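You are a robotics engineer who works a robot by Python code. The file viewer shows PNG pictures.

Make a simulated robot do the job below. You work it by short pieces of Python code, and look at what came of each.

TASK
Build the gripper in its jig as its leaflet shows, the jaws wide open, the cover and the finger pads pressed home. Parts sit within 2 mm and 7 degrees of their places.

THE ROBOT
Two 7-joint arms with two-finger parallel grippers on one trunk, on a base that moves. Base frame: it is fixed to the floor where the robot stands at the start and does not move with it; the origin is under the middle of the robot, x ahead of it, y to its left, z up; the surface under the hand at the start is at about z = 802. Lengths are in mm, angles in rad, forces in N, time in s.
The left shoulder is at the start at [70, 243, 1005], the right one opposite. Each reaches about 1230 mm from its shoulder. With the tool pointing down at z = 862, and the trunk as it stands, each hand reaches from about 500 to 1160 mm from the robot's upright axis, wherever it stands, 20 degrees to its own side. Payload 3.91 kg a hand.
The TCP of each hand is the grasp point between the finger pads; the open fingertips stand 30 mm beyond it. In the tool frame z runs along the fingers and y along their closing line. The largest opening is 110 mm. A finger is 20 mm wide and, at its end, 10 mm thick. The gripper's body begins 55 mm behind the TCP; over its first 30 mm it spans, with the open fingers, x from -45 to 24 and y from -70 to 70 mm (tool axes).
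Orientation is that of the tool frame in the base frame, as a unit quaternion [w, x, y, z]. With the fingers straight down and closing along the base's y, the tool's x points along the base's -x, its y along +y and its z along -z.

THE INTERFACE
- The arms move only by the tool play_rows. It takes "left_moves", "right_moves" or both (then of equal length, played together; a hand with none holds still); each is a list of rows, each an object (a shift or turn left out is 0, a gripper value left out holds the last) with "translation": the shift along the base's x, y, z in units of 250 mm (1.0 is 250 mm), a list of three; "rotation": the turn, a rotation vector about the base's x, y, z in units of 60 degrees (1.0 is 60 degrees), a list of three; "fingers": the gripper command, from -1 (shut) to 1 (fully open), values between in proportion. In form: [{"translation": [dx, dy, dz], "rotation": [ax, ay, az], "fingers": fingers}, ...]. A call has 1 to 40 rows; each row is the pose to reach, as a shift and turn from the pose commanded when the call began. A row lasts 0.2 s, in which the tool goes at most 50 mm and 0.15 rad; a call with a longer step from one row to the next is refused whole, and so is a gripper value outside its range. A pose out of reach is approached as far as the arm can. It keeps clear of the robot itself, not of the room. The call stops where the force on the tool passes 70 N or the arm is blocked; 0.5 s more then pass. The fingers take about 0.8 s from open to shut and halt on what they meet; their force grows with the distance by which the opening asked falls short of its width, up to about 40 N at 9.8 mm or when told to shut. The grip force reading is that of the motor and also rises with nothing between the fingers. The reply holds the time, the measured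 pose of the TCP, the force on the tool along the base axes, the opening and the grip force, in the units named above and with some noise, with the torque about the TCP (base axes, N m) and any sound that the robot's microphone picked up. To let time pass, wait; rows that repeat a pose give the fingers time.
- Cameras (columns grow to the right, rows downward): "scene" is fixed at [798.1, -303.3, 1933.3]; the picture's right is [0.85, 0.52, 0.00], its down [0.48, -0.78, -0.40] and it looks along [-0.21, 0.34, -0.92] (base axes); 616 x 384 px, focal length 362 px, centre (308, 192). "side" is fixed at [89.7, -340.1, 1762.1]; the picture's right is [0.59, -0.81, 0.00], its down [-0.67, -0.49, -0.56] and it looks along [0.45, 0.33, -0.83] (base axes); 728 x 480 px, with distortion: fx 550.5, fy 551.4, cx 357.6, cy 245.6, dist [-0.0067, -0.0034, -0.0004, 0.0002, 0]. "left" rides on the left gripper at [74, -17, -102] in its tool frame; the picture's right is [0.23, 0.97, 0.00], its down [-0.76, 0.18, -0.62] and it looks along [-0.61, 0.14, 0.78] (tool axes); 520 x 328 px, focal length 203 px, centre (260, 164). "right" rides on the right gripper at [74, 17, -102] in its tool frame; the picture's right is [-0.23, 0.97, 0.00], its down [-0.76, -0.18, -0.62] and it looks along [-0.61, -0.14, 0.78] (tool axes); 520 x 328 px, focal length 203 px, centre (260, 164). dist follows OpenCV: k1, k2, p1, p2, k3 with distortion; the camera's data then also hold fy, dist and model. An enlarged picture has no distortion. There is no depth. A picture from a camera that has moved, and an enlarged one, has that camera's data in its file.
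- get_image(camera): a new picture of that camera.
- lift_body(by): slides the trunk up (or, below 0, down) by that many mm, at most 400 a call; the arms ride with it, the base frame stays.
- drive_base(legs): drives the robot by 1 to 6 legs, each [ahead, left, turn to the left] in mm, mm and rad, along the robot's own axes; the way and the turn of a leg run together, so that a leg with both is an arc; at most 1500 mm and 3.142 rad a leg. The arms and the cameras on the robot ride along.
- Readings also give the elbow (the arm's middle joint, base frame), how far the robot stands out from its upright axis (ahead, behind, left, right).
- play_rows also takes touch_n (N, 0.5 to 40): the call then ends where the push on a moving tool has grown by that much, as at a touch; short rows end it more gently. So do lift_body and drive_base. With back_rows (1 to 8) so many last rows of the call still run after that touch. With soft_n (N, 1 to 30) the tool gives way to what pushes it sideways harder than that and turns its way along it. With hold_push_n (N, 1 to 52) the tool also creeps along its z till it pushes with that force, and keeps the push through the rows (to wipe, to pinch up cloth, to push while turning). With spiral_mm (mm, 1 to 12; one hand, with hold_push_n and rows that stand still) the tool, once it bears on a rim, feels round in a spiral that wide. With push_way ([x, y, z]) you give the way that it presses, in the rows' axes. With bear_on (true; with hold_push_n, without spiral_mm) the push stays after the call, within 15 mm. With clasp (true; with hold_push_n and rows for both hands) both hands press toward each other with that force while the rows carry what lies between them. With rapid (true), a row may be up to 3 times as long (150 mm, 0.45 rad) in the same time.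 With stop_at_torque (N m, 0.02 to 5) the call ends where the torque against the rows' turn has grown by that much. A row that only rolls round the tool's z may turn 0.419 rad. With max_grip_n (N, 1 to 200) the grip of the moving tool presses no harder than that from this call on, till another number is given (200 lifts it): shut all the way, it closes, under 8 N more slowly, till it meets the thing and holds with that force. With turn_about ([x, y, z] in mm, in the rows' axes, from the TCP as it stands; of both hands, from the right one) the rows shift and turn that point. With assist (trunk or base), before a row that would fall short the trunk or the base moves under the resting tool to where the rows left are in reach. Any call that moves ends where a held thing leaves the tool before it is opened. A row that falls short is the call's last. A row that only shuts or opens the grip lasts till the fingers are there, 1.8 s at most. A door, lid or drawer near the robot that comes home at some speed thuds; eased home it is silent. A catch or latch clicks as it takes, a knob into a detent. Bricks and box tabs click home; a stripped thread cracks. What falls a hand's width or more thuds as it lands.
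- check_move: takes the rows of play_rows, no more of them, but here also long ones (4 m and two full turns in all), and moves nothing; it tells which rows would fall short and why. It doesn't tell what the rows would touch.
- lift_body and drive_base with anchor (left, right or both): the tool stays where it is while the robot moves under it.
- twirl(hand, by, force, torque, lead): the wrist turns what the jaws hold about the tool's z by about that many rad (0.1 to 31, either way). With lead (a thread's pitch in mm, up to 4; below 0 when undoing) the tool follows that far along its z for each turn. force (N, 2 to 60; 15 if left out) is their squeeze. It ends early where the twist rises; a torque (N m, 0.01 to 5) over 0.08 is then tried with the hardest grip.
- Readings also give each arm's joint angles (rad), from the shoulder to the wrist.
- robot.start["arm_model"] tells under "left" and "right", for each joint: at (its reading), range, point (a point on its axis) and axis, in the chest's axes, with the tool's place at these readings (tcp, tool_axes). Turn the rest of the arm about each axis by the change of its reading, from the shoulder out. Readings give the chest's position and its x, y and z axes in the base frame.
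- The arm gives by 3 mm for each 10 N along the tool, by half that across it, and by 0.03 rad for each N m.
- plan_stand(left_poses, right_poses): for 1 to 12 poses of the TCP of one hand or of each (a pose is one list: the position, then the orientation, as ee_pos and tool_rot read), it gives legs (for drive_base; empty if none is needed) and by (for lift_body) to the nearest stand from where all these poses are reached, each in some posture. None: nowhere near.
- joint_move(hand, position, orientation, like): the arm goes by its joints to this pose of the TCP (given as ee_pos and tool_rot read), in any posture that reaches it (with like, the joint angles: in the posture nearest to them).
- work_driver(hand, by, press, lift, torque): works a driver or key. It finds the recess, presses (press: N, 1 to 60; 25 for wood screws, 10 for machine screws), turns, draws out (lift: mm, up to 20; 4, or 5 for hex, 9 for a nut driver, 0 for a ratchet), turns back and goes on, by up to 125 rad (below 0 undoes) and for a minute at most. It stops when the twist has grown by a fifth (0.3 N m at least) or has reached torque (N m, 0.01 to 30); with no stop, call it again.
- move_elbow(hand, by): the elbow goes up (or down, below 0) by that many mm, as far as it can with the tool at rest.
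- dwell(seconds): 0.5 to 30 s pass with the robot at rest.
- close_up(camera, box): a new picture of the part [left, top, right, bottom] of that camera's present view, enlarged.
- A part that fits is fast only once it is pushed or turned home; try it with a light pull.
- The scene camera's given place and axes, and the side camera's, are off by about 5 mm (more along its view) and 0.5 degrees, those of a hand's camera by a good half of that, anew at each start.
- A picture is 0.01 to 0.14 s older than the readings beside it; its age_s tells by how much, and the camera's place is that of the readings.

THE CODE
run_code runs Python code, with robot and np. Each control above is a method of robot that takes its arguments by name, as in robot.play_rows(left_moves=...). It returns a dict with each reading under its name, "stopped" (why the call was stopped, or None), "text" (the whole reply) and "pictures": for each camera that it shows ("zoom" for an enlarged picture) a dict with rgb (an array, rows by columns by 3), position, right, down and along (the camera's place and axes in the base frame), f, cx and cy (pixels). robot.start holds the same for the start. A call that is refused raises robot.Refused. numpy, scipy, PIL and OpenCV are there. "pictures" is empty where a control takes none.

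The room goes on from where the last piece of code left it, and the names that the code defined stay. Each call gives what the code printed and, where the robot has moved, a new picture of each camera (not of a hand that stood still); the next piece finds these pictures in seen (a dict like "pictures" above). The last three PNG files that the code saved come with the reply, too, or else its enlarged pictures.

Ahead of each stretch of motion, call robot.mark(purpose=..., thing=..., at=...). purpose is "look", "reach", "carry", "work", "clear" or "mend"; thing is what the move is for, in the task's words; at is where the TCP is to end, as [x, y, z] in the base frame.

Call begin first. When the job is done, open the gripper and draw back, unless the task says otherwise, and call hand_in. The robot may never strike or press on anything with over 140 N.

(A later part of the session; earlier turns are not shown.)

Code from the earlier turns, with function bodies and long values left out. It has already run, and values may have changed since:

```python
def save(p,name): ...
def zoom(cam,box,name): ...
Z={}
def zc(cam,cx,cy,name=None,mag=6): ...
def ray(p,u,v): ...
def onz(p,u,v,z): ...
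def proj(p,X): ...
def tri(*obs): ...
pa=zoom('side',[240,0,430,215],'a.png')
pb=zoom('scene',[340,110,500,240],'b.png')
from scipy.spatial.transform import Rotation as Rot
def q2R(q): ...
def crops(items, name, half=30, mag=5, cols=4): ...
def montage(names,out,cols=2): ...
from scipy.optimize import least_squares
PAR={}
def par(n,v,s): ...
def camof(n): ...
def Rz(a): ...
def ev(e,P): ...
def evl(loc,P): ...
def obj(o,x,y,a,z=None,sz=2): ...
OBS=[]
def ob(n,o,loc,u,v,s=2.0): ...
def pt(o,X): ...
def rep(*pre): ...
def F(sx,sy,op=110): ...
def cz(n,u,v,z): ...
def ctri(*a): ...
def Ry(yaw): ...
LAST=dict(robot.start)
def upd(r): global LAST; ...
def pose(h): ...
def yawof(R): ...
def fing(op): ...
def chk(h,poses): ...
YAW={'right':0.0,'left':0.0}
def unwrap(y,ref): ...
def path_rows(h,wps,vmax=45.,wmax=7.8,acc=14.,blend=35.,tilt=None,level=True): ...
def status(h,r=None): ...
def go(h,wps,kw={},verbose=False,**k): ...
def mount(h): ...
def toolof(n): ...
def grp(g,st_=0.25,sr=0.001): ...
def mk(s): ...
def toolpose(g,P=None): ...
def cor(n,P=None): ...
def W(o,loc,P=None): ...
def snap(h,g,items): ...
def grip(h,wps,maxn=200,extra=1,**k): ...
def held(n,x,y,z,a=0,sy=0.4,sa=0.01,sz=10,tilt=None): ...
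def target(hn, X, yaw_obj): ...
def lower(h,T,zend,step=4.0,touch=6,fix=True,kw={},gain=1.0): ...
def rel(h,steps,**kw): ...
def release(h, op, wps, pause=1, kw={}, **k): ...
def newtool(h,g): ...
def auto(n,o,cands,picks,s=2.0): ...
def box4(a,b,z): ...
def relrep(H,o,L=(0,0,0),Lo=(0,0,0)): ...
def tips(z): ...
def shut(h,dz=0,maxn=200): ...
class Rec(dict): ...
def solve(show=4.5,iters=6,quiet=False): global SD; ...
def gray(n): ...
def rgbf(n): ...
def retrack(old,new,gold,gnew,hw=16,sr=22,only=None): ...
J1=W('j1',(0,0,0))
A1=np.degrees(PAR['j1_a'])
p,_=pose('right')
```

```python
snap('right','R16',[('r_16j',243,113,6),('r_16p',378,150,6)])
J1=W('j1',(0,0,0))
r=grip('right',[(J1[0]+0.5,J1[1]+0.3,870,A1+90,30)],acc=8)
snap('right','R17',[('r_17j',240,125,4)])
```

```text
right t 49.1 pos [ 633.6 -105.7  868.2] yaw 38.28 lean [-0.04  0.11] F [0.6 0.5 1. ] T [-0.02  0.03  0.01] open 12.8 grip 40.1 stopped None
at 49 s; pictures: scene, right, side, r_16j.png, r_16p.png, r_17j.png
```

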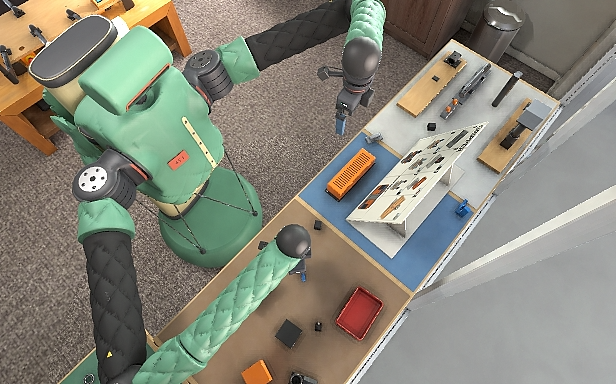

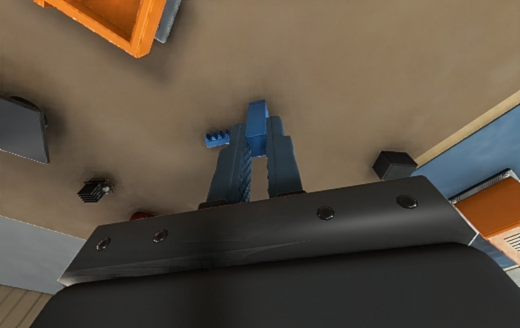

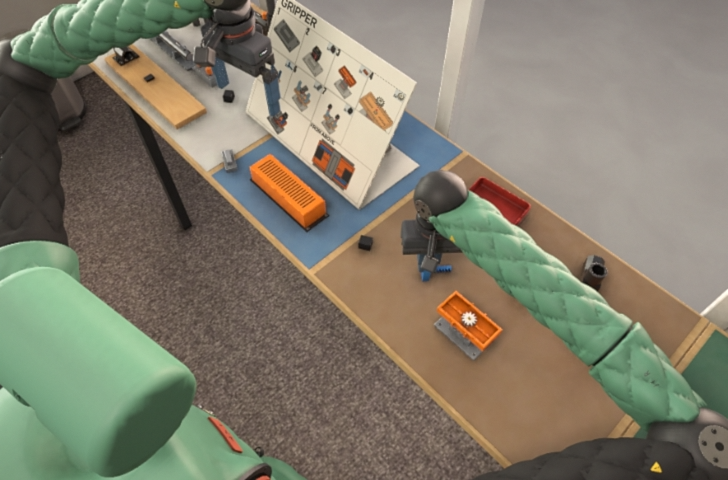

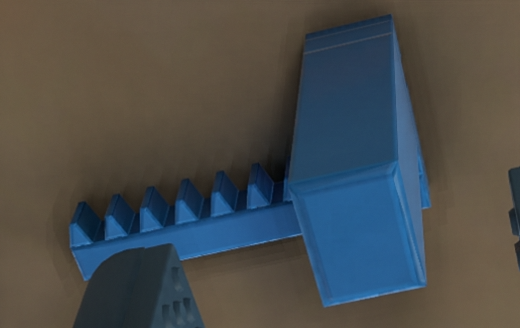

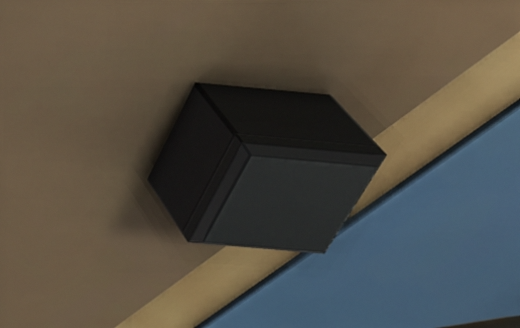

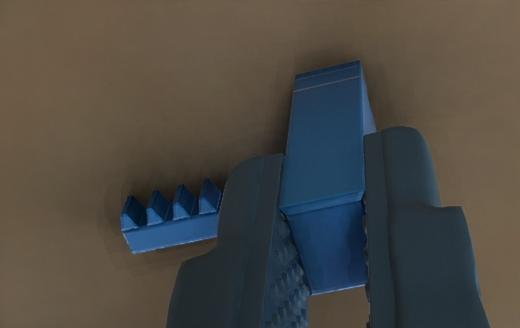

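```python
par('k_t',52.3,2);par('k_y',10.1,1.5)
def teeth(z): return [f'(k_t-{6.2832*i:.4f},k_y,{z})' for i in range(7)]
auto('r_16j','j1',box4('p_l','p_w','0'),[(307,34),(391,14)])
ob('r_16j','j1','(k_e,k_o,k_h)',85,281);ob('r_16j','j1','(-p_l,k_o,k_h)',431,208);ob('r_16j','j1','(k_e,k_i,k_h)',71,247)
for L,uv in zip(teeth('0'),[(82,201),(116,194),(151,186),(186,178),(221,170),(256,163)]): ob('r_16j','j1',L,*uv)
for L,uv in zip(teeth('k_h'),[(76,221),(111,214),(146,206),(182,198),(218,191),(254,183)]): ob('r_16j','j1',L,*uv,3)
held('hj1',-0.5,0,802.6-868.2,a=-90,sz=0.8,sa=0.02,tilt=0.01)
H='hj1@R17'
auto('r_17j',H,box4('p_l','p_w','0'),[(296,74),(359,60)])
ob('r_17j',H,'(k_e,k_o,k_h)',133,254);ob('r_17j',H,'(k_e,k_i,k_h)',122,231)
for L,uv in zip(teeth('0'),[(131,196),(156,190),(181,184),(207,178)]): ob('r_17j',H,L,*uv)
ob('r_17j','R17',F(1,1,12.8),364,136);ob('r_17j','R17',F(1,-1,12.8),284,154)
par('q_l',11,2);par('q_w',13,2);par('q_h',22,3)
obj('pa',623,37,20)
auto('r_16p','pa',box4('q_l','q_w','0'),[(196,82),(330,95),(147,181)]);auto('r_16p','pa',box4('q_l','q_w','q_h'),[(248,145),(386,154),(326,254),(189,243)],3)
auto('sd_pad','pa',box4('q_l','q_w','q_h'),[(220,119),(293,135),(276,183),(203,167)]);auto('sd_pad','pa',box4('q_l','q_w','0'),[(204,199),(274,215)])
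auto('sc_pad','pa',box4('q_l','q_w','q_h'),[(292,156),(331,164),(323,207),(284,199)]);auto('sc_pad','pa',box4('q_l','q_w','0'),[(283,211),(320,219)])
# housing as it lies now
obj('hk',574.6,-231,79.5,838,2)
auto('sd_16','hk',box4('h_l','h_w','h_h'),[(197,167),(309,65),(587,297),(475,403)]);auto('sd_16','hk',box4('h_l','h_w','h_b'),[(194,186),(469,425)])
ob('sd_16','hk','(h_r,0,h_rz)',347,205,3);ob('sd_16','hk','(-h_r,0,h_rz)',429,275,3)
solve();rep('hj1','p_','k_','j1','pa','q_','hk','h_')
G=W('gj',(0,0,0));HA=PAR['hk_a']
X=G+Rz(HA)@[43,0,0];X[2]=850.6
T=target('hj1',X,np.degrees(HA)-180);print(T)
```

```text
res ('sc_lf', 'L0', '(-1*fw,-1*(55.0+fg),fl)', 296, 338) [ 0.78 -4.84]
res ('sd_12', 'hj', '(-1*h_l,1*h_w,h_h)', 477, 402) [1.29 5.08]
res ('sd_13', 'hj', '(-1*h_l,1*h_w,h_h)', 476.95845939591527, 402.0602305158973) [1.33 5.02]
rms 1.02
hj1_x=-0.61±0.48  hj1_y=0.17±0.24  hj1_z=-66.09±0.65  hj1_a=-89.74±0.44  hj1_r0=0.06±0.28  hj1_r1=0.09±0.56
p_l=6.84±0.10  p_w=8.71±0.20  p_h=54.69±0.46
k_e=54.50±0.24  k_o=21.45±0.36  k_i=14.77±0.43  k_h=7.62±0.35  k_t=52.13±0.21  k_y=10.36±0.32
j1_x=631.82±0.34  j1_y=-104.78±0.29  j1_a=-51.49±0.28
pa_x=625.13±0.41  pa_y=37.13±0.42  pa_a=19.88±0.55
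q_l=10.89±0.16  q_w=12.81±0.15  q_h=20.12±0.41
hk_x=575.01±1.02  hk_y=-230.78±0.39  hk_a=79.64±0.27  hk_z=837.60±1.80
h_l=54.84±0.10  h_w=25.91±0.08  h_h=21.96±0.46  h_f=12.61±0.57  h_b=8.58±0.51  h_li=50.54±0.18  h_wi=21.43±0.15  h_r=16.38±0.15  h_rz=866.02±29.16
[ 583.42 -188.54  916.69  -10.62]
at 49 s; pictures: none, as the robot has not moved
```

```python
X=G+Rz(HA)@[42.85,0,0];X[2]=850.6
T=target('hj1',X,np.degrees(HA)-180);print(T)
robot.mark(purpose='carry',thing='first jaw',at=[float(x) for x in T[:3]])
p,_=pose('right')
r=go('right',[(p[0],p[1],955,YAW['right']-3),(T[0],T[1],955,T[3]),(T[0],T[1],T[2]+16,T[3])],blend=22)
snap('right','R18',[('r_18a',215,120,4),('r_18b',260,100,6)]);zc('side',465,310,'sd_18')
```

```text
[ 583.39 -188.69  916.69  -10.62]
right t 52.2 pos [ 584.6 -187.8  934.4] yaw -10.55 lean [-0.24 -0.09] F [ 0.4  0.7 -0.5] T [ 0.   -0.01  0.01] open 12.6 grip 40.3 stopped None
at 52 s; pictures: scene, right, side, r_18a.png, r_18b.png, sd_18.png
```

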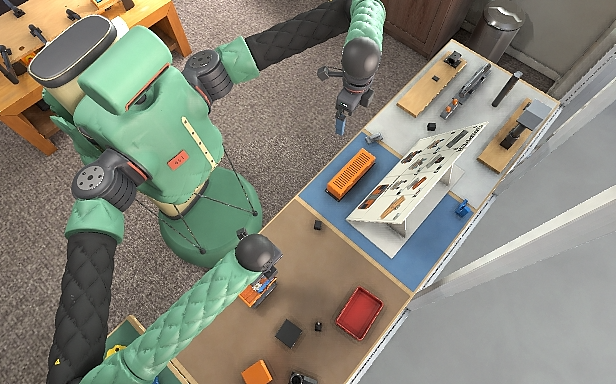

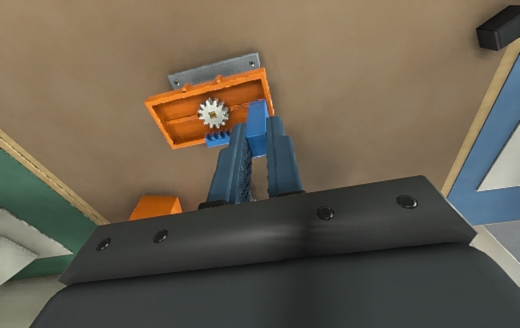

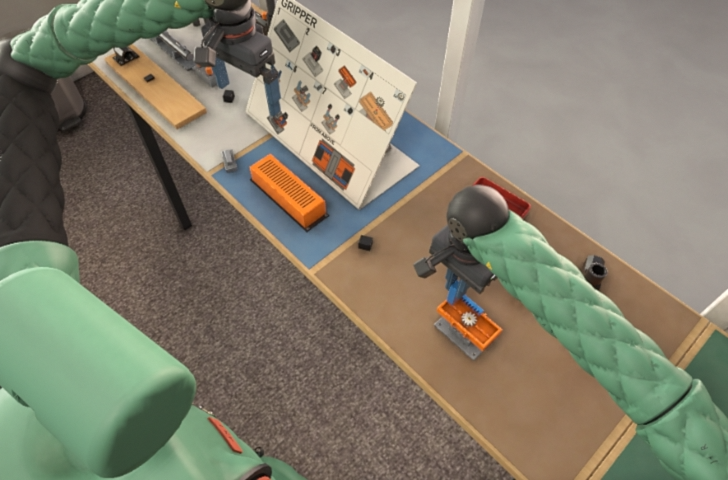

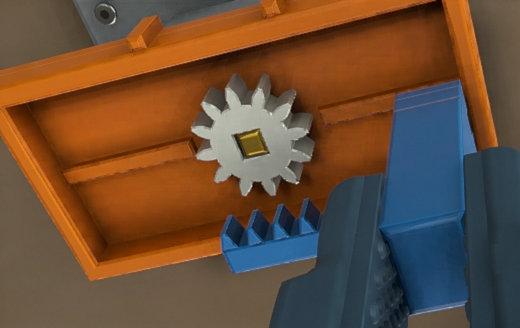

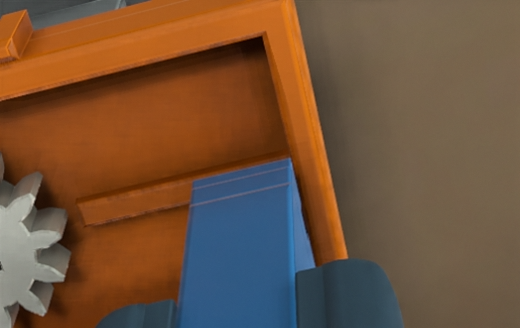

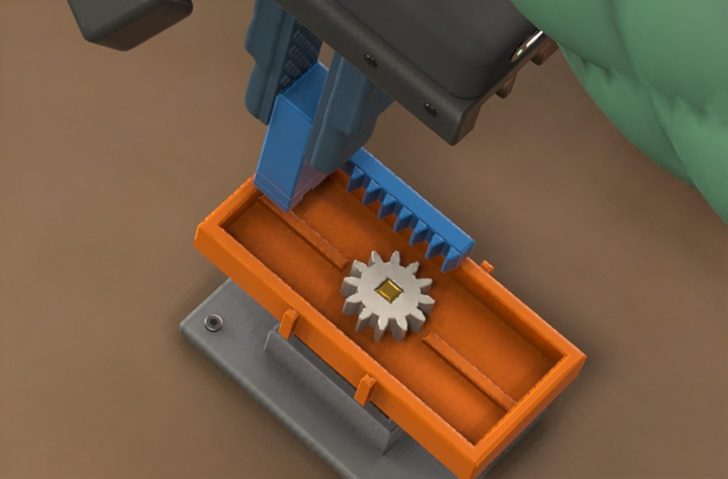

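```python
snap('right','R18',[('r_18c',178,115,4.4),('r_18d',240,75,6),('r_18e',214,122,6)])
```

```text
at 52 s; pictures: r_18c.png, r_18d.png, r_18e.png
```

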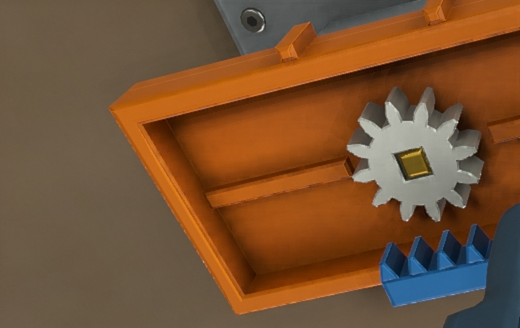

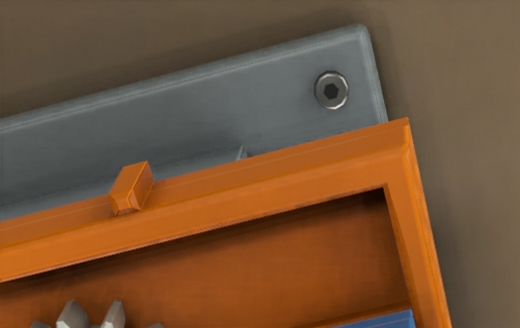

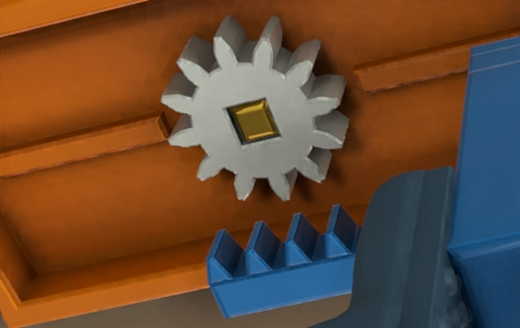

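```python
H='hj1@R18'
auto('r_18c','hk',box4('h_l','h_w','h_h'),[(109,109),(237,315)]);auto('r_18c','hk',box4('h_l','h_w','h_b'),[(136,83)]);auto('r_18c','hk',box4('h_li','h_wi','h_h'),[(141,123),(245,295)],3)
ob('r_18c','jig','(-j_sx,j_sy,j_sh)',252,20,1.5);ob('r_18d','jig','(j_sx,j_sy,j_sh)',331,90,1.5)
auto('r_18d','hk',box4('h_l','h_w','h_b'),[(408,117)]);auto('r_18d','hk',box4('h_li','h_wi','h_h'),[(387,184)],3)
auto('r_18e','gj',box4('g_q','g_q','g_h'),[(225,108),(267,97),(281,136),(241,146)])
auto('r_18e','gj',tips('g_h'),[(219,37),(266,39),(310,61),(340,101),(343,145),(323,181),(286,201),(243,200),(199,178),(169,143),(162,98),(181,58)])
for L,uv in zip(teeth('0'),[(222,230),(260,221),(298,213),(337,204)]): ob('r_18e',H,L,*uv)
ob('r_18e',H,'(k_e,k_o,k_h)',225,318);ob('r_18e',H,'(k_e,k_i,k_h)',209,285)
auto('r_18b',H,box4('p_l','p_w','0'),[(193,182),(291,157)])
auto('sd_18',H,box4('p_l','p_w','0'),[(254,184),(288,211)]);ob('sd_18',H,'(k_e,k_o,k_h)',475,242);ob('sd_18',H,'(k_t,k_y,0)',443,271,3)
auto('sd_18','gj',box4('g_q','g_q','g_h'),[(388,278),(404,291),(390,304),(375,290)])
solve();rep('hj1','R18','gj','hk','k_')
def jawrep(H,sgn,hk='hk'):
    HA=PAR[hk+'_a'];M=Rz(HA).T;C=W(hk,(0,0,0));G=W('gj',(0,0,0))
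    print('gear in housing frame',M@(G-C),'floor',PAR[hk+'_z']+PAR['h_f'],'rim',PAR[hk+'_z']+PAR['h_h'])
    for nm,L in (('post',(0,0,0)),('rack back outer','(-p_l,k_o,0)'),('rack end outer','(k_e,k_o,0)'),('gap','(k_t-9.425,k_i,0)')):
        X=W(H,L);print(nm,(M@(X-C))[:2],'z %.2f'%X[2])
    print('inner half sizes',PAR['h_li'],PAR['h_wi'])
jawrep(H,1)
```

```text
res ('sc_lf', 'L0', '(-1*fw,-1*(55.0+fg),fl)', 296, 338) [ 0.68 -4.86]
res ('sd_12', 'hj', '(-1*h_l,1*h_w,h_h)', 477, 402) [1.35 5.15]
res ('sd_13', 'hj', '(-1*h_l,1*h_w,h_h)', 476.95845939591527, 402.0602305158973) [1.39 5.09]
rms 1.0
hj1_x=-0.35±0.38  hj1_y=0.11±0.17  hj1_z=-66.35±0.55  hj1_a=-89.80±0.34  hj1_r0=0.07±0.27  hj1_r1=0.17±0.54
R18_t0=0.02±0.31  R18_r0=-0.00±0.10  R18_t1=-0.39±0.28  R18_r1=0.01±0.10  R18_t2=-0.07±0.42  R18_r2=0.01±0.10
gj_x=575.02±0.30  gj_y=-230.60±0.25  gj_a=-10.03±0.28  gj_z=850.79±0.58
hk_x=575.11±0.30  hk_y=-230.63±0.26  hk_a=79.59±0.16  hk_z=837.38±0.65
k_e=54.51±0.23  k_o=21.35±0.35  k_i=14.82±0.40  k_h=7.64±0.33  k_t=52.15±0.18  k_y=10.30±0.30
gear in housing frame [ 0.01  0.09 13.41] floor 850.0031369770326 rim 859.3419916321101
post [43.73 -1.58] z 867.99
rack back outer [ 50.63 -22.92] z 868.03
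rack end outer [-10.75 -22.99] z 867.81
gap [  1.03 -16.45] z 867.85
inner half sizes 50.54176049591344 21.442872865265937
at 52 s; pictures: none, as the robot has not moved
```

```python
r=rel('right',[(-1.3,-0.5,-3.5),(-1.3,-0.5,-6.5)])
def again(h,gold,gnew,items,fixed=()):
    # same enlarged views as before; items: (old name, cx, cy, mag)
    a=gold[1:];b=gnew[1:]
    snap(h,gnew,[(n.replace(a,b),cx,cy,m) for n,cx,cy,m in items])
    for n,cx,cy in fixed: zc({'sd':'side','sc':'scene'}[n[:2]],cx,cy,n.replace(a,b))
    print([retrack(it[0],it[0].replace(a,b),gold,gnew) for it in list(items)+list(fixed)])
    solve(show=5.5);rep(gnew)
V18=[('r_18c',178,115,4.4),('r_18d',240,75,6),('r_18e',214,122,6),('r_18b',260,100,6)]
again('right','R18','R19',V18,[('sd_18',465,310)])
jawrep('hj1@R19',1)
```

```text
right t 52.9 pos [ 581.9 -187.8  926.8] yaw -10.55 lean [-0.23  0.02] F [-0.3  0.3  0.3] T [-0.01  0.02 -0.02] open 12.6 grip 40.4 stopped None
[4, 3, 13, 2, 6]
rms 1.0
R19_t0=0.43±0.28  R19_r0=0.03±0.10  R19_t1=0.31±0.27  R19_r1=-0.01±0.10  R19_t2=0.36±0.39  R19_r2=0.01±0.10
gear in housing frame [-0.03  0.06 13.32] floor 849.9363944627303 rim 859.2784926910742
post [43.97  0.74] z 860.96
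rack back outer [ 50.88 -20.58] z 860.97
rack end outer [-10.51 -20.64] z 860.81
gap [  1.28 -14.09] z 860.84
inner half sizes 50.561650367828385 21.46162985443853
at 53 s; pictures: scene, right, side, r_19e.png, r_19b.png, sd_19.png
```

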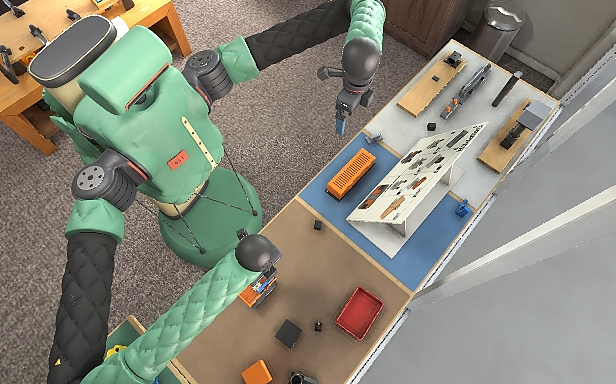

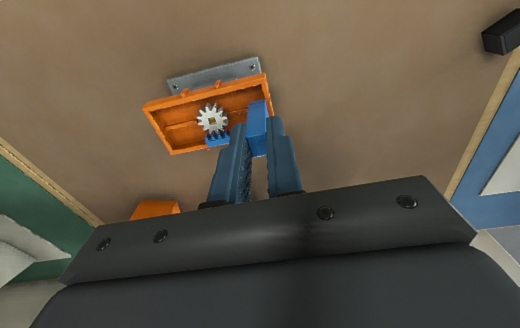

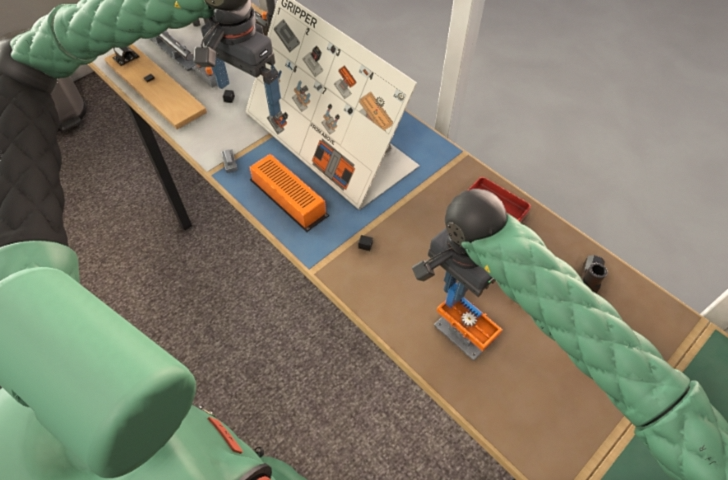

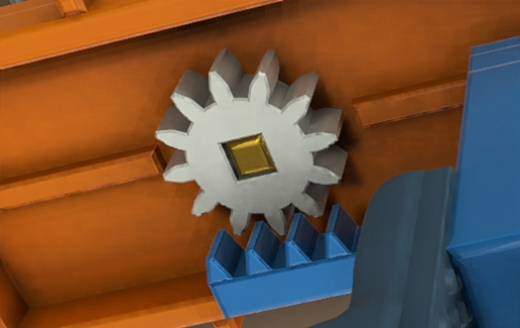

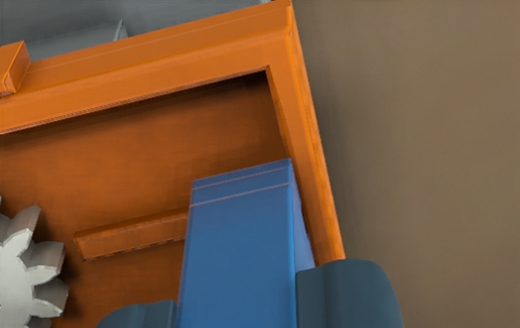

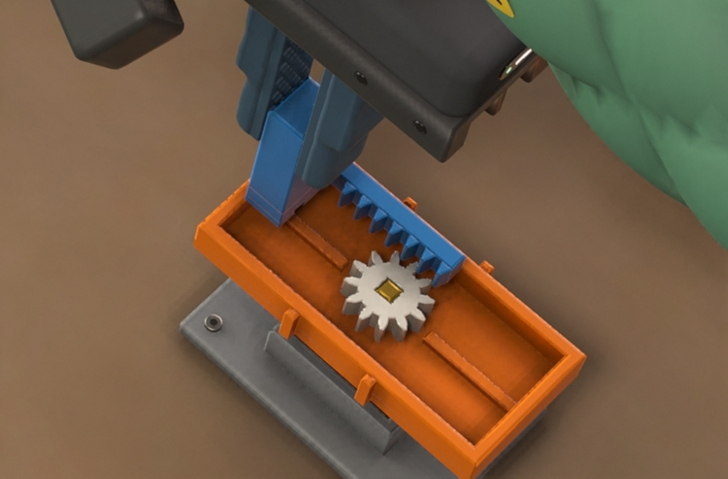

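```python
r=rel('right',[(0.2,-1.2,-0.5)])
V19=[(n.replace('18','19'),a,b,c) for n,a,b,c in V18]
again('right','R19','R20',V19,[('sd_19',465,310)])
jawrep('hj1@R20',1)
```

```text
right t 53.3 pos [ 582.9 -189.   927. ] yaw -10.55 lean [-0.24 -0.09] F [ 0.9 -0.8 -0.1] T [ 0.02  0.02 -0.01] open 12.6 grip 40.5 stopped None
[4, 3, 13, 2, 6]
rms 1.0
R20_t0=0.03±0.27  R20_r0=0.01±0.10  R20_t1=0.27±0.26  R20_r1=0.00±0.10  R20_t2=0.11±0.37  R20_r2=0.01±0.09
gear in housing frame [-0.07  0.05 13.3 ] floor 849.8988858633372 rim 859.2493176922006
post [43.03  0.01] z 861.07
rack back outer [ 49.97 -21.28] z 861.07
rack end outer [-11.44 -21.38] z 860.79
gap [  0.35 -14.82] z 860.85
inner half sizes 50.57225034502237 21.473115108382935
at 53 s; pictures: scene, side, r_20e.png, r_20b.png, sd_20.png
```

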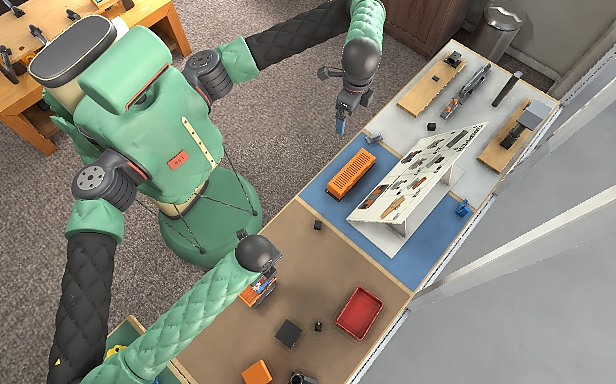

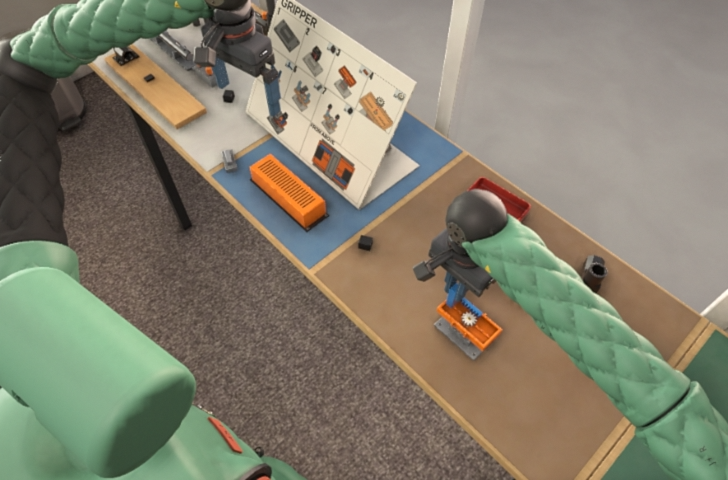

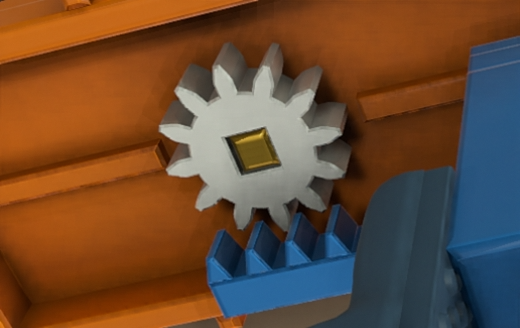

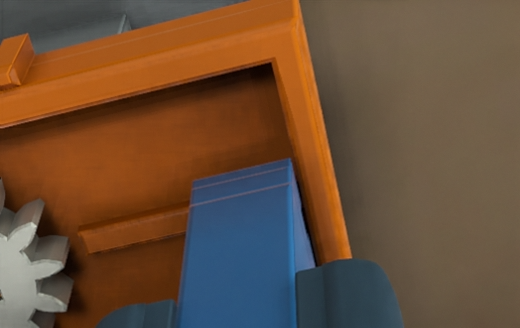

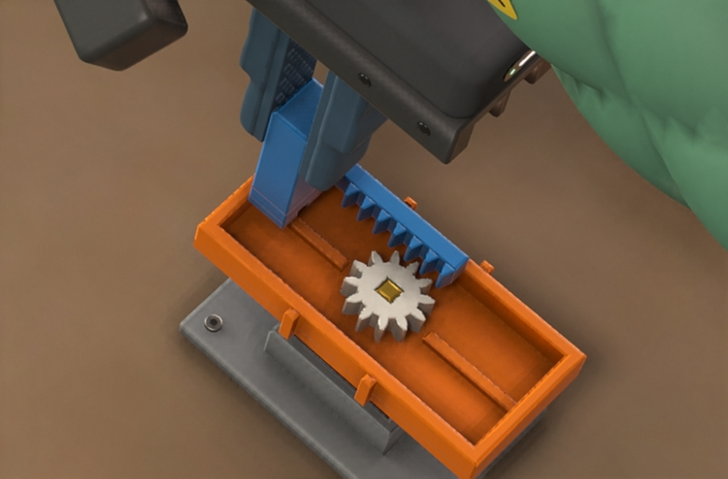

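```python
r=rel('right',[(0,0,-z) for z in (1.5,3,4.5,6,8,10,11.5,13,14.5)],touch_n=5)
V20=[(n.replace('19','20'),a,b,c) for n,a,b,c in V19]
again('right','R20','R21',V20,[('sd_20',465,310)])
jawrep('hj1@R21',1)
```

```text
right t 55.4 pos [ 583.4 -189.   917.6] yaw -10.67 lean [-0.23  0.02] F [0.1 0.7 1.2] T [-0.08 -0.01 -0.03] open 12.6 grip 40.0 stopped stopped in row 8 (right hand): the force on the tool changed by as much as was asked; the commanded pose now lies on the row's line, as far along as the tool got
[3, 3, 13, 2, 5]
res ('sd_21', 'hj1@R21', '(-1*p_l,-1*p_w,0)', 249.8599313646555, 191.8759794086218) [-3.94 21.87]
rms 1.22
R21_t0=-0.56±0.25  R21_r0=-0.03±0.10  R21_t1=-0.21±0.25  R21_r1=0.00±0.11  R21_t2=0.28±0.37  R21_r2=0.02±0.09
gear in housing frame [-0.09  0.06 13.27] floor 849.8197973735022 rim 859.1793802942321
post [42.32  0.15] z 851.96
rack back outer [ 49.24 -21.14] z 851.93
rack end outer [-12.16 -21.17] z 851.77
gap [ -0.36 -14.61] z 851.82
inner half sizes 50.58352161876198 21.47935494817629
at 55 s; pictures: scene, right, side, r_21e.png, r_21b.png, sd_21.png
```

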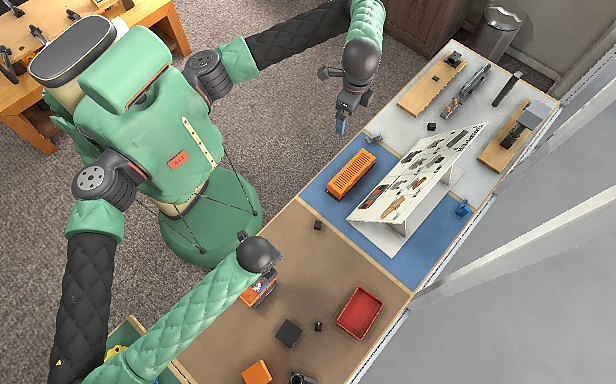

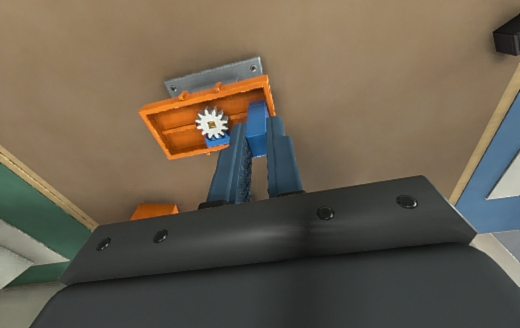

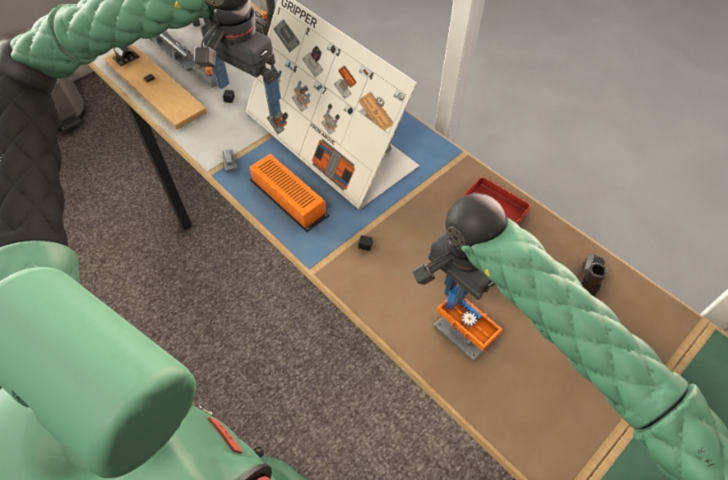

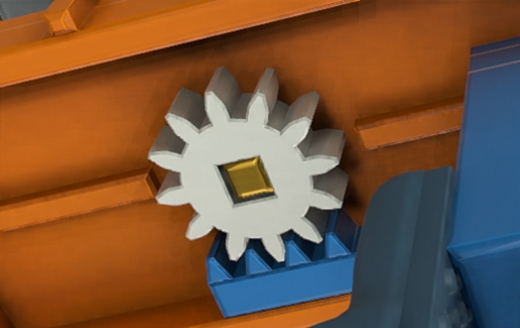

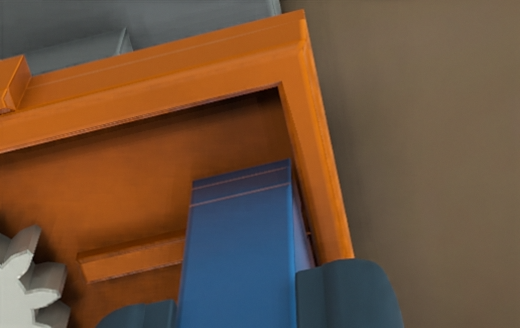

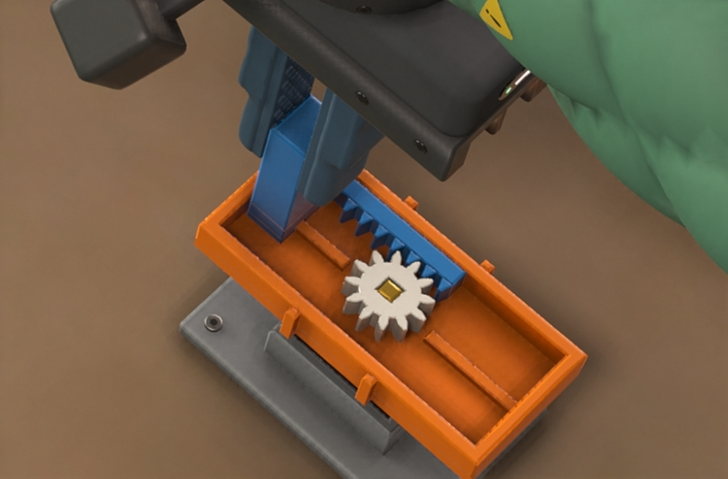

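```python
OBS[:]=[o for o in OBS if not (o[0]=='sd_21' and o[2]=='(-1*p_l,-1*p_w,0)')]
robot.mark(purpose='clear',thing='first jaw',at=[583,-189,955])
p,_=pose('right')
r=release('right',30,[(p[0],p[1],952,YAW['right'],34)])
zc('side',465,310,'sd_22')
```

```text
right t 57.1 pos [ 582.5 -189.5  951.6] yaw -10.55 lean [-0.11  0.01] F [1.  0.2 0. ] T [ 0.01 -0.01  0.01] open 36.4 grip 0.2 stopped None
at 57 s; pictures: scene, right, side, sd_22.png
```

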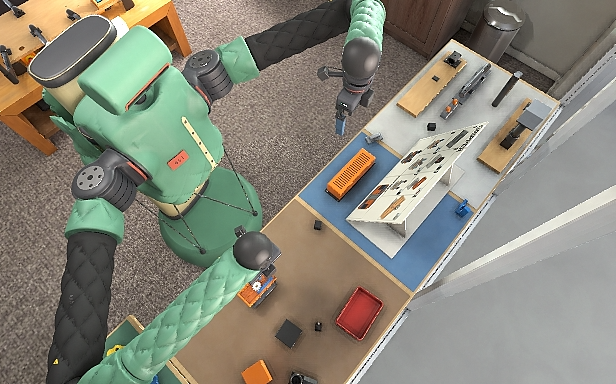

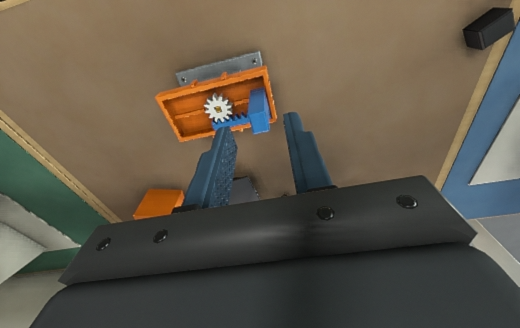

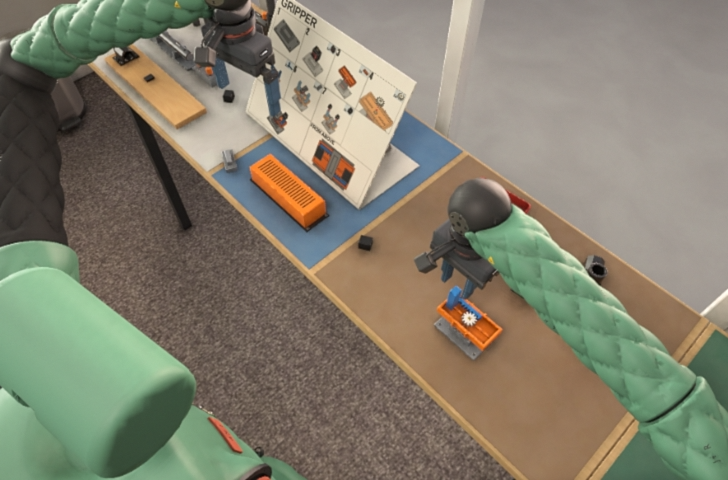

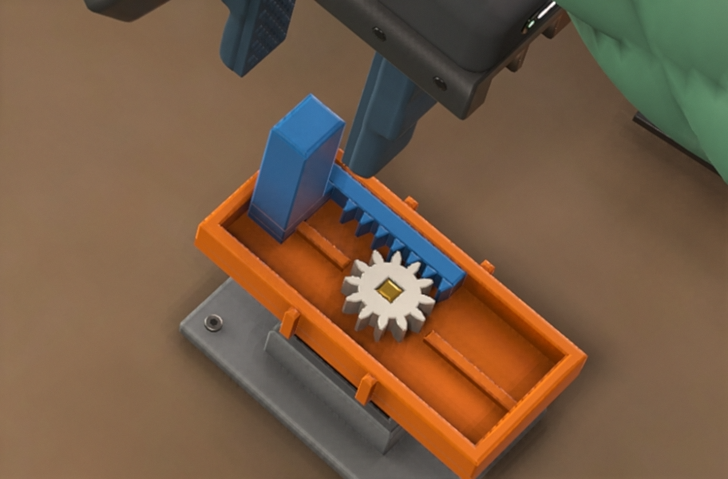

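```python
snap('right','R22',[('r_22a',238,108,5)])
zc('scene',470,140,'sc_lt',mag=5);zc('side',390,110,'sd_lt',mag=5)
Z['sd_leaf']=pa;Z['sc_leaf']=pb
TR,e=ctri(('sd_leaf',545,184),('sc_leaf',251,335));BR,e2=ctri(('sd_leaf',419,464),('sc_leaf',90,324));print(TR,e,BR,e2)
TLf=cz('sc_leaf',510,35,TR[2]);print('TL',TLf)
print('struts',cz('sc_leaf',264,377,805),cz('sc_leaf',391,223,805),'base rear corner',cz('sc_leaf',441,184,804))
print('jaw2 top',[cz('sc_jaw2',*a,857.3) for a in ((329,183),(356,204),(342,221),(315,200))],'bottom',cz('sc_jaw2',259,222,803),cz('sc_jaw2',302,256,803),'rack end',cz('sc_jaw2',325,143,810.5))
```

```text
[ 840.52   74.92 1065.91] [0.49, 0.49] [694.65 103.16 808.62] [0.56, 0.56]
TL [ 923.04  486.17 1065.91]
struts [887.23 150.68 805.  ] [934.1  397.76 805.  ] base rear corner [965.19 477.19 804.  ]
jaw2 top [array([1005.64,  329.93,  857.3 ]), array([1022.39,  326.03,  857.3 ]), array([1019.58,  312.97,  857.3 ]), array([1002.87,  316.8 ,  857.3 ])] bottom [991.5  319.23 803.  ] [1019.51  312.75  803.  ] rack end [1003.85  379.11  810.5 ]
at 57 s; pictures: r_22a.png, sc_lt.png, sd_lt.png
```

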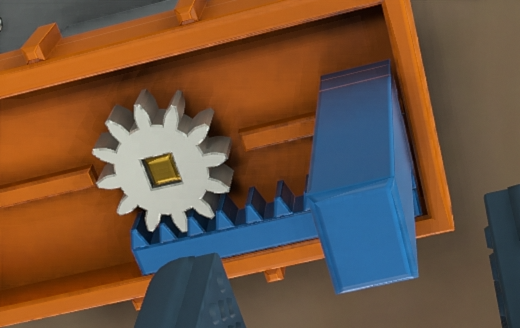

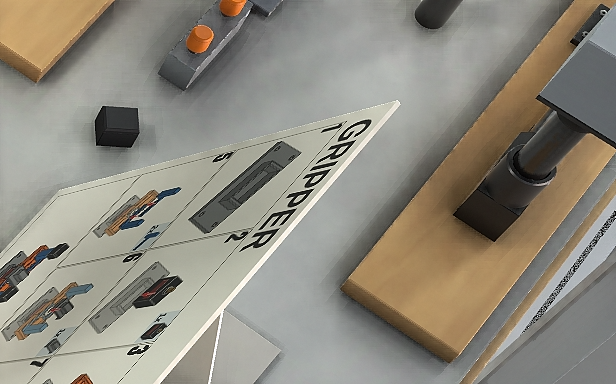

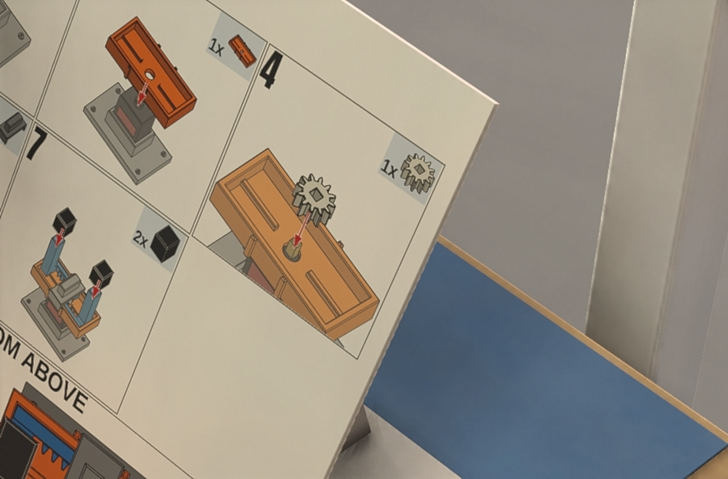

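```python
print('wall foot',cz('sc_jaw2',514,127,0),cz('sc_jaw2',440,210,0),'table back',cz('sc_jaw2',400,212,802),cz('sc_jaw2',280,370,802))
AM=robot.start['arm_model']
def fk(h,q,chest=None):
    m=AM[h];R=np.eye(3);t=np.zeros(3);pts=[]
    for i in range(7):
        p=R@np.array(m['point'][i])+t;a=R@np.array(m['axis'][i]);pts.append(p)
        Q=Rot.from_rotvec(a/np.linalg.norm(a)*(q[i]-m['at'][i])).as_matrix()
        R=Q@R;t=Q@(t-p)+p
    tcp=R@np.array(m['tcp'])+t;Rt=R@np.array(m['tool_axes']).T
    cp,cR=chest if chest is not None else (np.array(LAST['chest position']),np.array(LAST['chest axes']).T)
    return np.array(pts)@cR.T+cp,cR@tcp+cp,cR@Rt
pts,tcp,Rt=fk('left',LAST['left_joint angles']);print(pts,tcp,LAST['left_ee_pos'],LAST['left_elbow'],Rt)
pts,tcp,Rt=fk('right',LAST['right_joint angles']);print(pts,tcp,LAST['right_ee_pos'],LAST['right_elbow'])
def segd(a,b,c,d):
    s=np.linspace(0,1,60)[:,None];P=a+(b-a)*s;u=d-c
    t=np.clip((P-c)@u/(u@u),0,1)[:,None];D=np.linalg.norm(P-(c+t*u),axis=1);i=D.argmin();return D[i],s[i,0]
def ik(h,p,R,q0,chest=None,ez=None):
    m=AM[h];lo,hi=np.array(m['range']).T
    def f(q):
        pts,tcp,Rt=fk(h,q,chest)
        e=np.r_[(tcp-p),300*Rot.from_matrix(Rt@R.T).as_rotvec(),0.5*(q-q0)]
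        return np.r_[e,0.02*(pts[3,2]-ez)] if ez is not None else e
    s=least_squares(f,np.clip(q0,lo+0.06,hi-0.06),bounds=(lo+0.05,hi-0.05));return s.x,np.linalg.norm(s.fun[:6])
cp=np.array(LAST['chest position']);cR=np.array(LAST['chest axes']).T;print(cp)
q0=np.array(LAST['left_joint angles'])
for dx in (0,80,150):
  for lift in (0,150,250,330,400):
    ch=(cp+[dx,0,lift],cR);out=[]
    for ez in (cp[2]+lift+30,cp[2]+lift+400):
        q,e=ik('left',np.array([1012.6,321.4,872]),Ry(-11.7),q0,ch,ez);pts,_,_=fk('left',q,ch)
        out.append(f'err {e:.1f} elbow {pts[3]} clear {segd(pts[5],pts[3],TR,TLf)[0]:.0f}')
    print(dx,lift,out,q)
```

```text
wall foot [1304.03  981.15    0.  ] [1273.04  861.14    0.  ] table back [1056.77  366.51  802.  ] [1034.05  245.17  802.  ]
[[  69.71  155.9   997.85]
 [  69.71  242.5   997.83]
 [ 159.06  375.38 1023.79]
 [ 390.88  665.78 1105.29]
 [ 469.03  548.7  1189.26]
 [ 574.13  261.32 1336.27]
 [ 574.52  261.4  1281.26]] [ 575.43  261.58 1146.24] [584.8, 262.0, 1139.9] [390.0, 663.6, 1103.5] [[-1.    0.    0.01]
 [ 0.    1.    0.  ]
 [-0.01  0.   -1.  ]]
[[  69.71 -155.9   997.84]
 [  69.71 -242.5   997.87]
 [ 164.43 -373.24 1013.84]
 [ 413.8  -656.54 1061.33]
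 [ 487.83 -514.2  1095.34]
 [ 572.01 -189.66 1148.45]
 [ 572.47 -189.56 1093.44]] [ 573.66 -189.34  958.42] [582.5, -189.5, 951.6] [415.2, -657.5, 1059.9]
[  9.2   0.3 997. ]
0 0 ['err 0.0 elbow [ 546.14  499.5  1026.67] clear 13', 'err 0.5 elbow [ 541.16  479.53 1122.02] clear 11'] [ 1.86  0.51 -2.08  1.   -1.16  1.42 -2.95]
0 150 ['err 0.0 elbow [ 553.28  486.16 1173.53] clear 23', 'err 0.7 elbow [ 557.18  472.39 1206.09] clear 31'] [ 1.73  0.5  -2.14  1.   -1.17  1.25 -2.95]
0 250 ['err 0.2 elbow [ 561.1   469.66 1219.62] clear 35', 'err 1.2 elbow [ 562.64  467.21 1228.17] clear 37'] [ 1.56  0.49 -2.02  0.93 -1.3   1.21 -2.95]
0 330 ['err 5.6 elbow [ 553.82  460.31 1218.04] clear 33', 'err 5.8 elbow [ 556.6   458.8  1227.75] clear 36'] [ 1.38  0.48 -1.8   0.85 -1.5   1.22 -2.95]
0 400 ['err 15.7 elbow [ 553.44  439.93 1253.29] clear 40', 'err 15.7 elbow [ 554.62  439.4  1256.57] clear 41'] [ 1.3   0.44 -1.78  0.78 -1.54  1.16 -2.95]
80 0 ['err 0.0 elbow [ 580.09  570.86 1026.47] clear 13', 'err 0.0 elbow [ 572.38  485.59 1234.75] clear 38'] [ 2.14  0.51 -2.52  1.32 -0.87  1.17 -2.93]
80 150 ['err 0.0 elbow [ 587.68  560.83 1174.62] clear 25', 'err 0.1 elbow [ 607.86  484.32 1307.5 ] clear 56'] [ 1.97  0.5  -2.52  1.31 -0.95  1.01 -2.89]
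80 250 ['err 0.0 elbow [ 609.    529.37 1272.78] clear 49', 'err 0.1 elbow [ 630.03  473.48 1346.9 ] clear 66'] [ 1.83  0.48 -2.52  1.25 -0.98  0.92 -2.89]
80 330 ['err 0.0 elbow [ 635.61  481.86 1349.59] clear 67', 'err 0.1 elbow [ 644.74  458.85 1372.62] clear 72'] [ 1.72  0.45 -2.52  1.18 -0.99  0.86 -2.91]
80 400 ['err 0.0 elbow [ 654.01  441.21 1390.09] clear 76', 'err 0.2 elbow [ 653.97  441.32 1390.24] clear 76'] [ 1.61  0.42 -2.52  1.09 -0.97  0.81 -2.94]
150 0 ['err 0.0 elbow [ 610.39  617.23 1026.35] clear 14', 'err 0.0 elbow [ 600.54  531.36 1253.58] clear 44'] [ 2.23  0.6  -2.52  1.54 -0.96  1.14 -2.81]
150 150 ['err 0.0 elbow [ 618.52  608.67 1174.89] clear 26', 'err 0.1 elbow [ 642.8   530.08 1327.16] clear 63'] [ 2.04  0.6  -2.52  1.53 -1.08  0.98 -2.76]
150 250 ['err 0.0 elbow [ 641.41  582.16 1273.66] clear 51', 'err 0.1 elbow [ 669.86  519.38 1368.54] clear 73'] [ 1.9   0.58 -2.52  1.48 -1.13  0.88 -2.74]
150 330 ['err 0.0 elbow [ 670.11  543.21 1351.96] clear 70', 'err 0.1 elbow [ 688.88  505.16 1396.81] clear 80'] [ 1.78  0.55 -2.52  1.41 -1.16  0.81 -2.74]
150 400 ['err 0.0 elbow [ 702.39  488.47 1417.58] clear 85', 'err 0.1 elbow [ 702.35  488.53 1417.67] clear 85'] [ 1.67  0.51 -2.52  1.33 -1.16  0.75 -2.76]
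at 57 s; pictures: none, as the robot has not moved
```

```python
for dx,lift in ((130,400),(130,0),(150,400)):
    ch=(cp+[dx+10,0,lift-6],cR);print(dx,lift)
    for nm,p,yw in (('jaw2',(1012.6,321.4,872),-11.7),('jaw2 up',(1020,321.4,1160),-11.7),('jig',(567,-273,917),-10.5),('cover',(629,431,845),52),('cover',(629,431,845),142),('jig',(575,-230,900),79.5),('pad2',(789,585,838),28),('pad1',(625,37,838),20)):
        q,e=ik('left',np.array(p,float),Ry(yw),q0,ch,cp[2]+lift+30);pts,_,_=fk('left',q,ch)
        print('  ',nm,yw,f'err {e:.1f} elbow {pts[3]} clear {segd(pts[5],pts[3],TR,TLf)[0]:.0f}',q)
```

```text
130 400
   jaw2 -11.7 err 0.0 elbow [ 694.72  483.71 1412.98] clear 83 [ 1.68  0.5  -2.52  1.31 -1.13  0.76 -2.78]
   jaw2 up -11.7 err 0.0 elbow [ 613.1   603.09 1425.17] clear 301 [ 1.67  0.79 -1.81  1.49 -1.48  1.41 -2.67]
   jig -10.5 err 0.0 elbow [ 726.12   80.69 1423.55] clear 322 [ 1.67 -0.25 -2.22  1.84 -1.66  0.89 -1.24]
   cover 52 err 0.0 elbow [ 435.85  735.08 1382.63] clear 279 [ 1.66  1.18 -2.52  2.1  -2.07  0.84 -1.14]
   cover 142 err 0.0 elbow [ 435.91  735.05 1382.63] clear 279 [ 1.66  1.18 -2.52  2.1  -2.07  0.84  0.43]
   jig 79.5 err 0.0 elbow [ 734.11  108.61 1422.57] clear 298 [ 1.67 -0.2  -2.28  1.89 -1.72  0.85  0.35]
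   pad2 28 err 0.0 elbow [ 475.7   714.82 1396.23] clear 171 [ 1.7   1.1  -2.52  1.64 -1.56  0.74 -2.15]
   pad1 20 err 0.0 elbow [ 742.07  343.84 1405.83] clear 197 [ 1.65  0.23 -2.52  2.09 -2.06  0.75 -0.76]
130 0
   jaw2 -11.7 err 0.0 elbow [ 605.85  610.94 1026.27] clear 14 [ 1.66  0.82 -1.57  1.51 -1.52  1.64 -2.65]
   jaw2 up -11.7 err 0.1 elbow [ 621.83  554.32 1155.53] clear 208 [ 1.94  0.68 -1.49  1.24 -1.39  1.96 -2.74]
   jig -10.5 err 0.0 elbow [ 747.79  186.96 1027.31] clear 119 [ 1.62 -0.04 -1.38  1.97 -1.45  1.72 -1.31]
   cover 52 err 0.0 elbow [ 271.95  780.78 1007.27] clear 279 [ 2.01  1.52 -1.92  2.37 -1.49  1.62 -1.38]
   cover 142 err 0.0 elbow [ 272.    780.77 1007.38] clear 279 [ 2.01  1.52 -1.92  2.37 -1.49  1.62  0.19]
   jig 79.5 err 0.0 elbow [ 750.58  234.54 1027.4 ] clear 126 [ 1.62  0.05 -1.41  2.05 -1.45  1.69  0.25]
   pad2 28 err 0.0 elbow [ 324.51  771.51 1020.61] clear 171 [ 1.91  1.42 -1.88  1.88 -1.51  1.58 -2.2 ]
   pad1 20 err 0.0 elbow [ 664.12  536.07 1026.43] clear 215 [ 1.64  0.64 -1.56  2.36 -1.49  1.57 -1.07]
150 400
   jaw2 -11.7 err 0.0 elbow [ 707.97  496.29 1418.64] clear 85 [ 1.69  0.53 -2.52  1.37 -1.19  0.75 -2.73]
   jaw2 up -11.7 err 0.0 elbow [ 621.84  615.31 1425.19] clear 301 [ 1.68  0.82 -1.81  1.55 -1.49  1.41 -2.64]
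   jig -10.5 err 0.0 elbow [ 743.44   72.38 1423.54] clear 318 [ 1.67 -0.27 -2.22  1.87 -1.68  0.89 -1.19]
   cover 52 err 0.0 elbow [ 439.94  741.99 1378.75] clear 279 [ 1.65  1.22 -2.52  2.14 -2.11  0.85 -1.12]
   cover 142 err 0.0 elbow [ 440.01  741.96 1378.74] clear 279 [ 1.65  1.22 -2.52  2.14 -2.11  0.85  0.45]
   jig 79.5 err 0.0 elbow [ 751.8    99.84 1422.44] clear 294 [ 1.67 -0.21 -2.28  1.92 -1.74  0.85  0.41]
   pad2 28 err 0.0 elbow [ 478.43  724.15 1395.13] clear 171 [ 1.7   1.14 -2.52  1.68 -1.61  0.75 -2.12]
   pad1 20 err 0.0 elbow [ 762.4   342.71 1399.85] clear 193 [ 1.64  0.23 -2.52  2.12 -2.11  0.77 -0.7 ]
at 57 s; pictures: none, as the robot has not moved
```

```python
robot.mark(purpose='clear',thing='first jaw',at=[520,-600,1030])
r=go('right',[(578,-230,985,-12,36),(520,-600,1030,-40,36)])
robot.mark(purpose='reach',thing='second jaw',at=[1013,321,872])
r=upd(robot.drive_base(legs=[[130,0,0]]));print(r['stopped'],r['robot x, y, heading'])
r=upd(robot.lift_body(by=400,anchor='left'));print(r['text'])
```

```text
right t 60.0 pos [ 520.8 -600.6 1031. ] yaw -39.99 lean [ 0.07 -0.15] F [-0.5 -0.2  0.7] T [ 0.   -0.01  0.  ] open 36.0 grip 0.1 stopped None
None [130.0, -2.1, -0.003]
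clock: 68.3
left_ee_pos: [716.1, 259.8, 1140.4]
left_tool_rot: [-0.001, 0.001, 1.0, 0.001]
left_contact_force: [0.5, -0.2, -0.3]
left_ft_torque: [0.0, 0.04, -0.04]
left_opening: 110.2
left_finger_force: 0.1
left_joint angles: [1.375, 1.094, -1.485, 2.264, -1.698, 1.559, -1.976]
left_elbow: [481.1, 704.3, 1342.4]
right_ee_pos: [651.5, -602.7, 1431.7]
right_tool_rot: [-0.002, 0.343, 0.939, 0.001]
right_contact_force: [0.8, 0.0, -0.1]
right_ft_torque: [-0.02, -0.02, -0.02]
right_opening: 36.0
right_finger_force: 0.0
right_joint angles: [1.744, 1.581, -1.264, 2.032, -1.346, 1.993, -1.944]
right_elbow: [228.7, -783.1, 1411.6]
trunk travel left (down, up): [-842.0, 98.0]
robot x, y, heading: [129.6, -2.2, -0.003]
stands out: [640.0, 270.0, 784.0, 865.0]
chest position: [139.9, -2.6, 1395.1]
chest axes: [[1.0, -0.0019, -0.0063], [0.0019, 1.0, 0.0016], [0.0063, -0.0016, 1.0]]
at 68 s; pictures: scene, right, left, side
```

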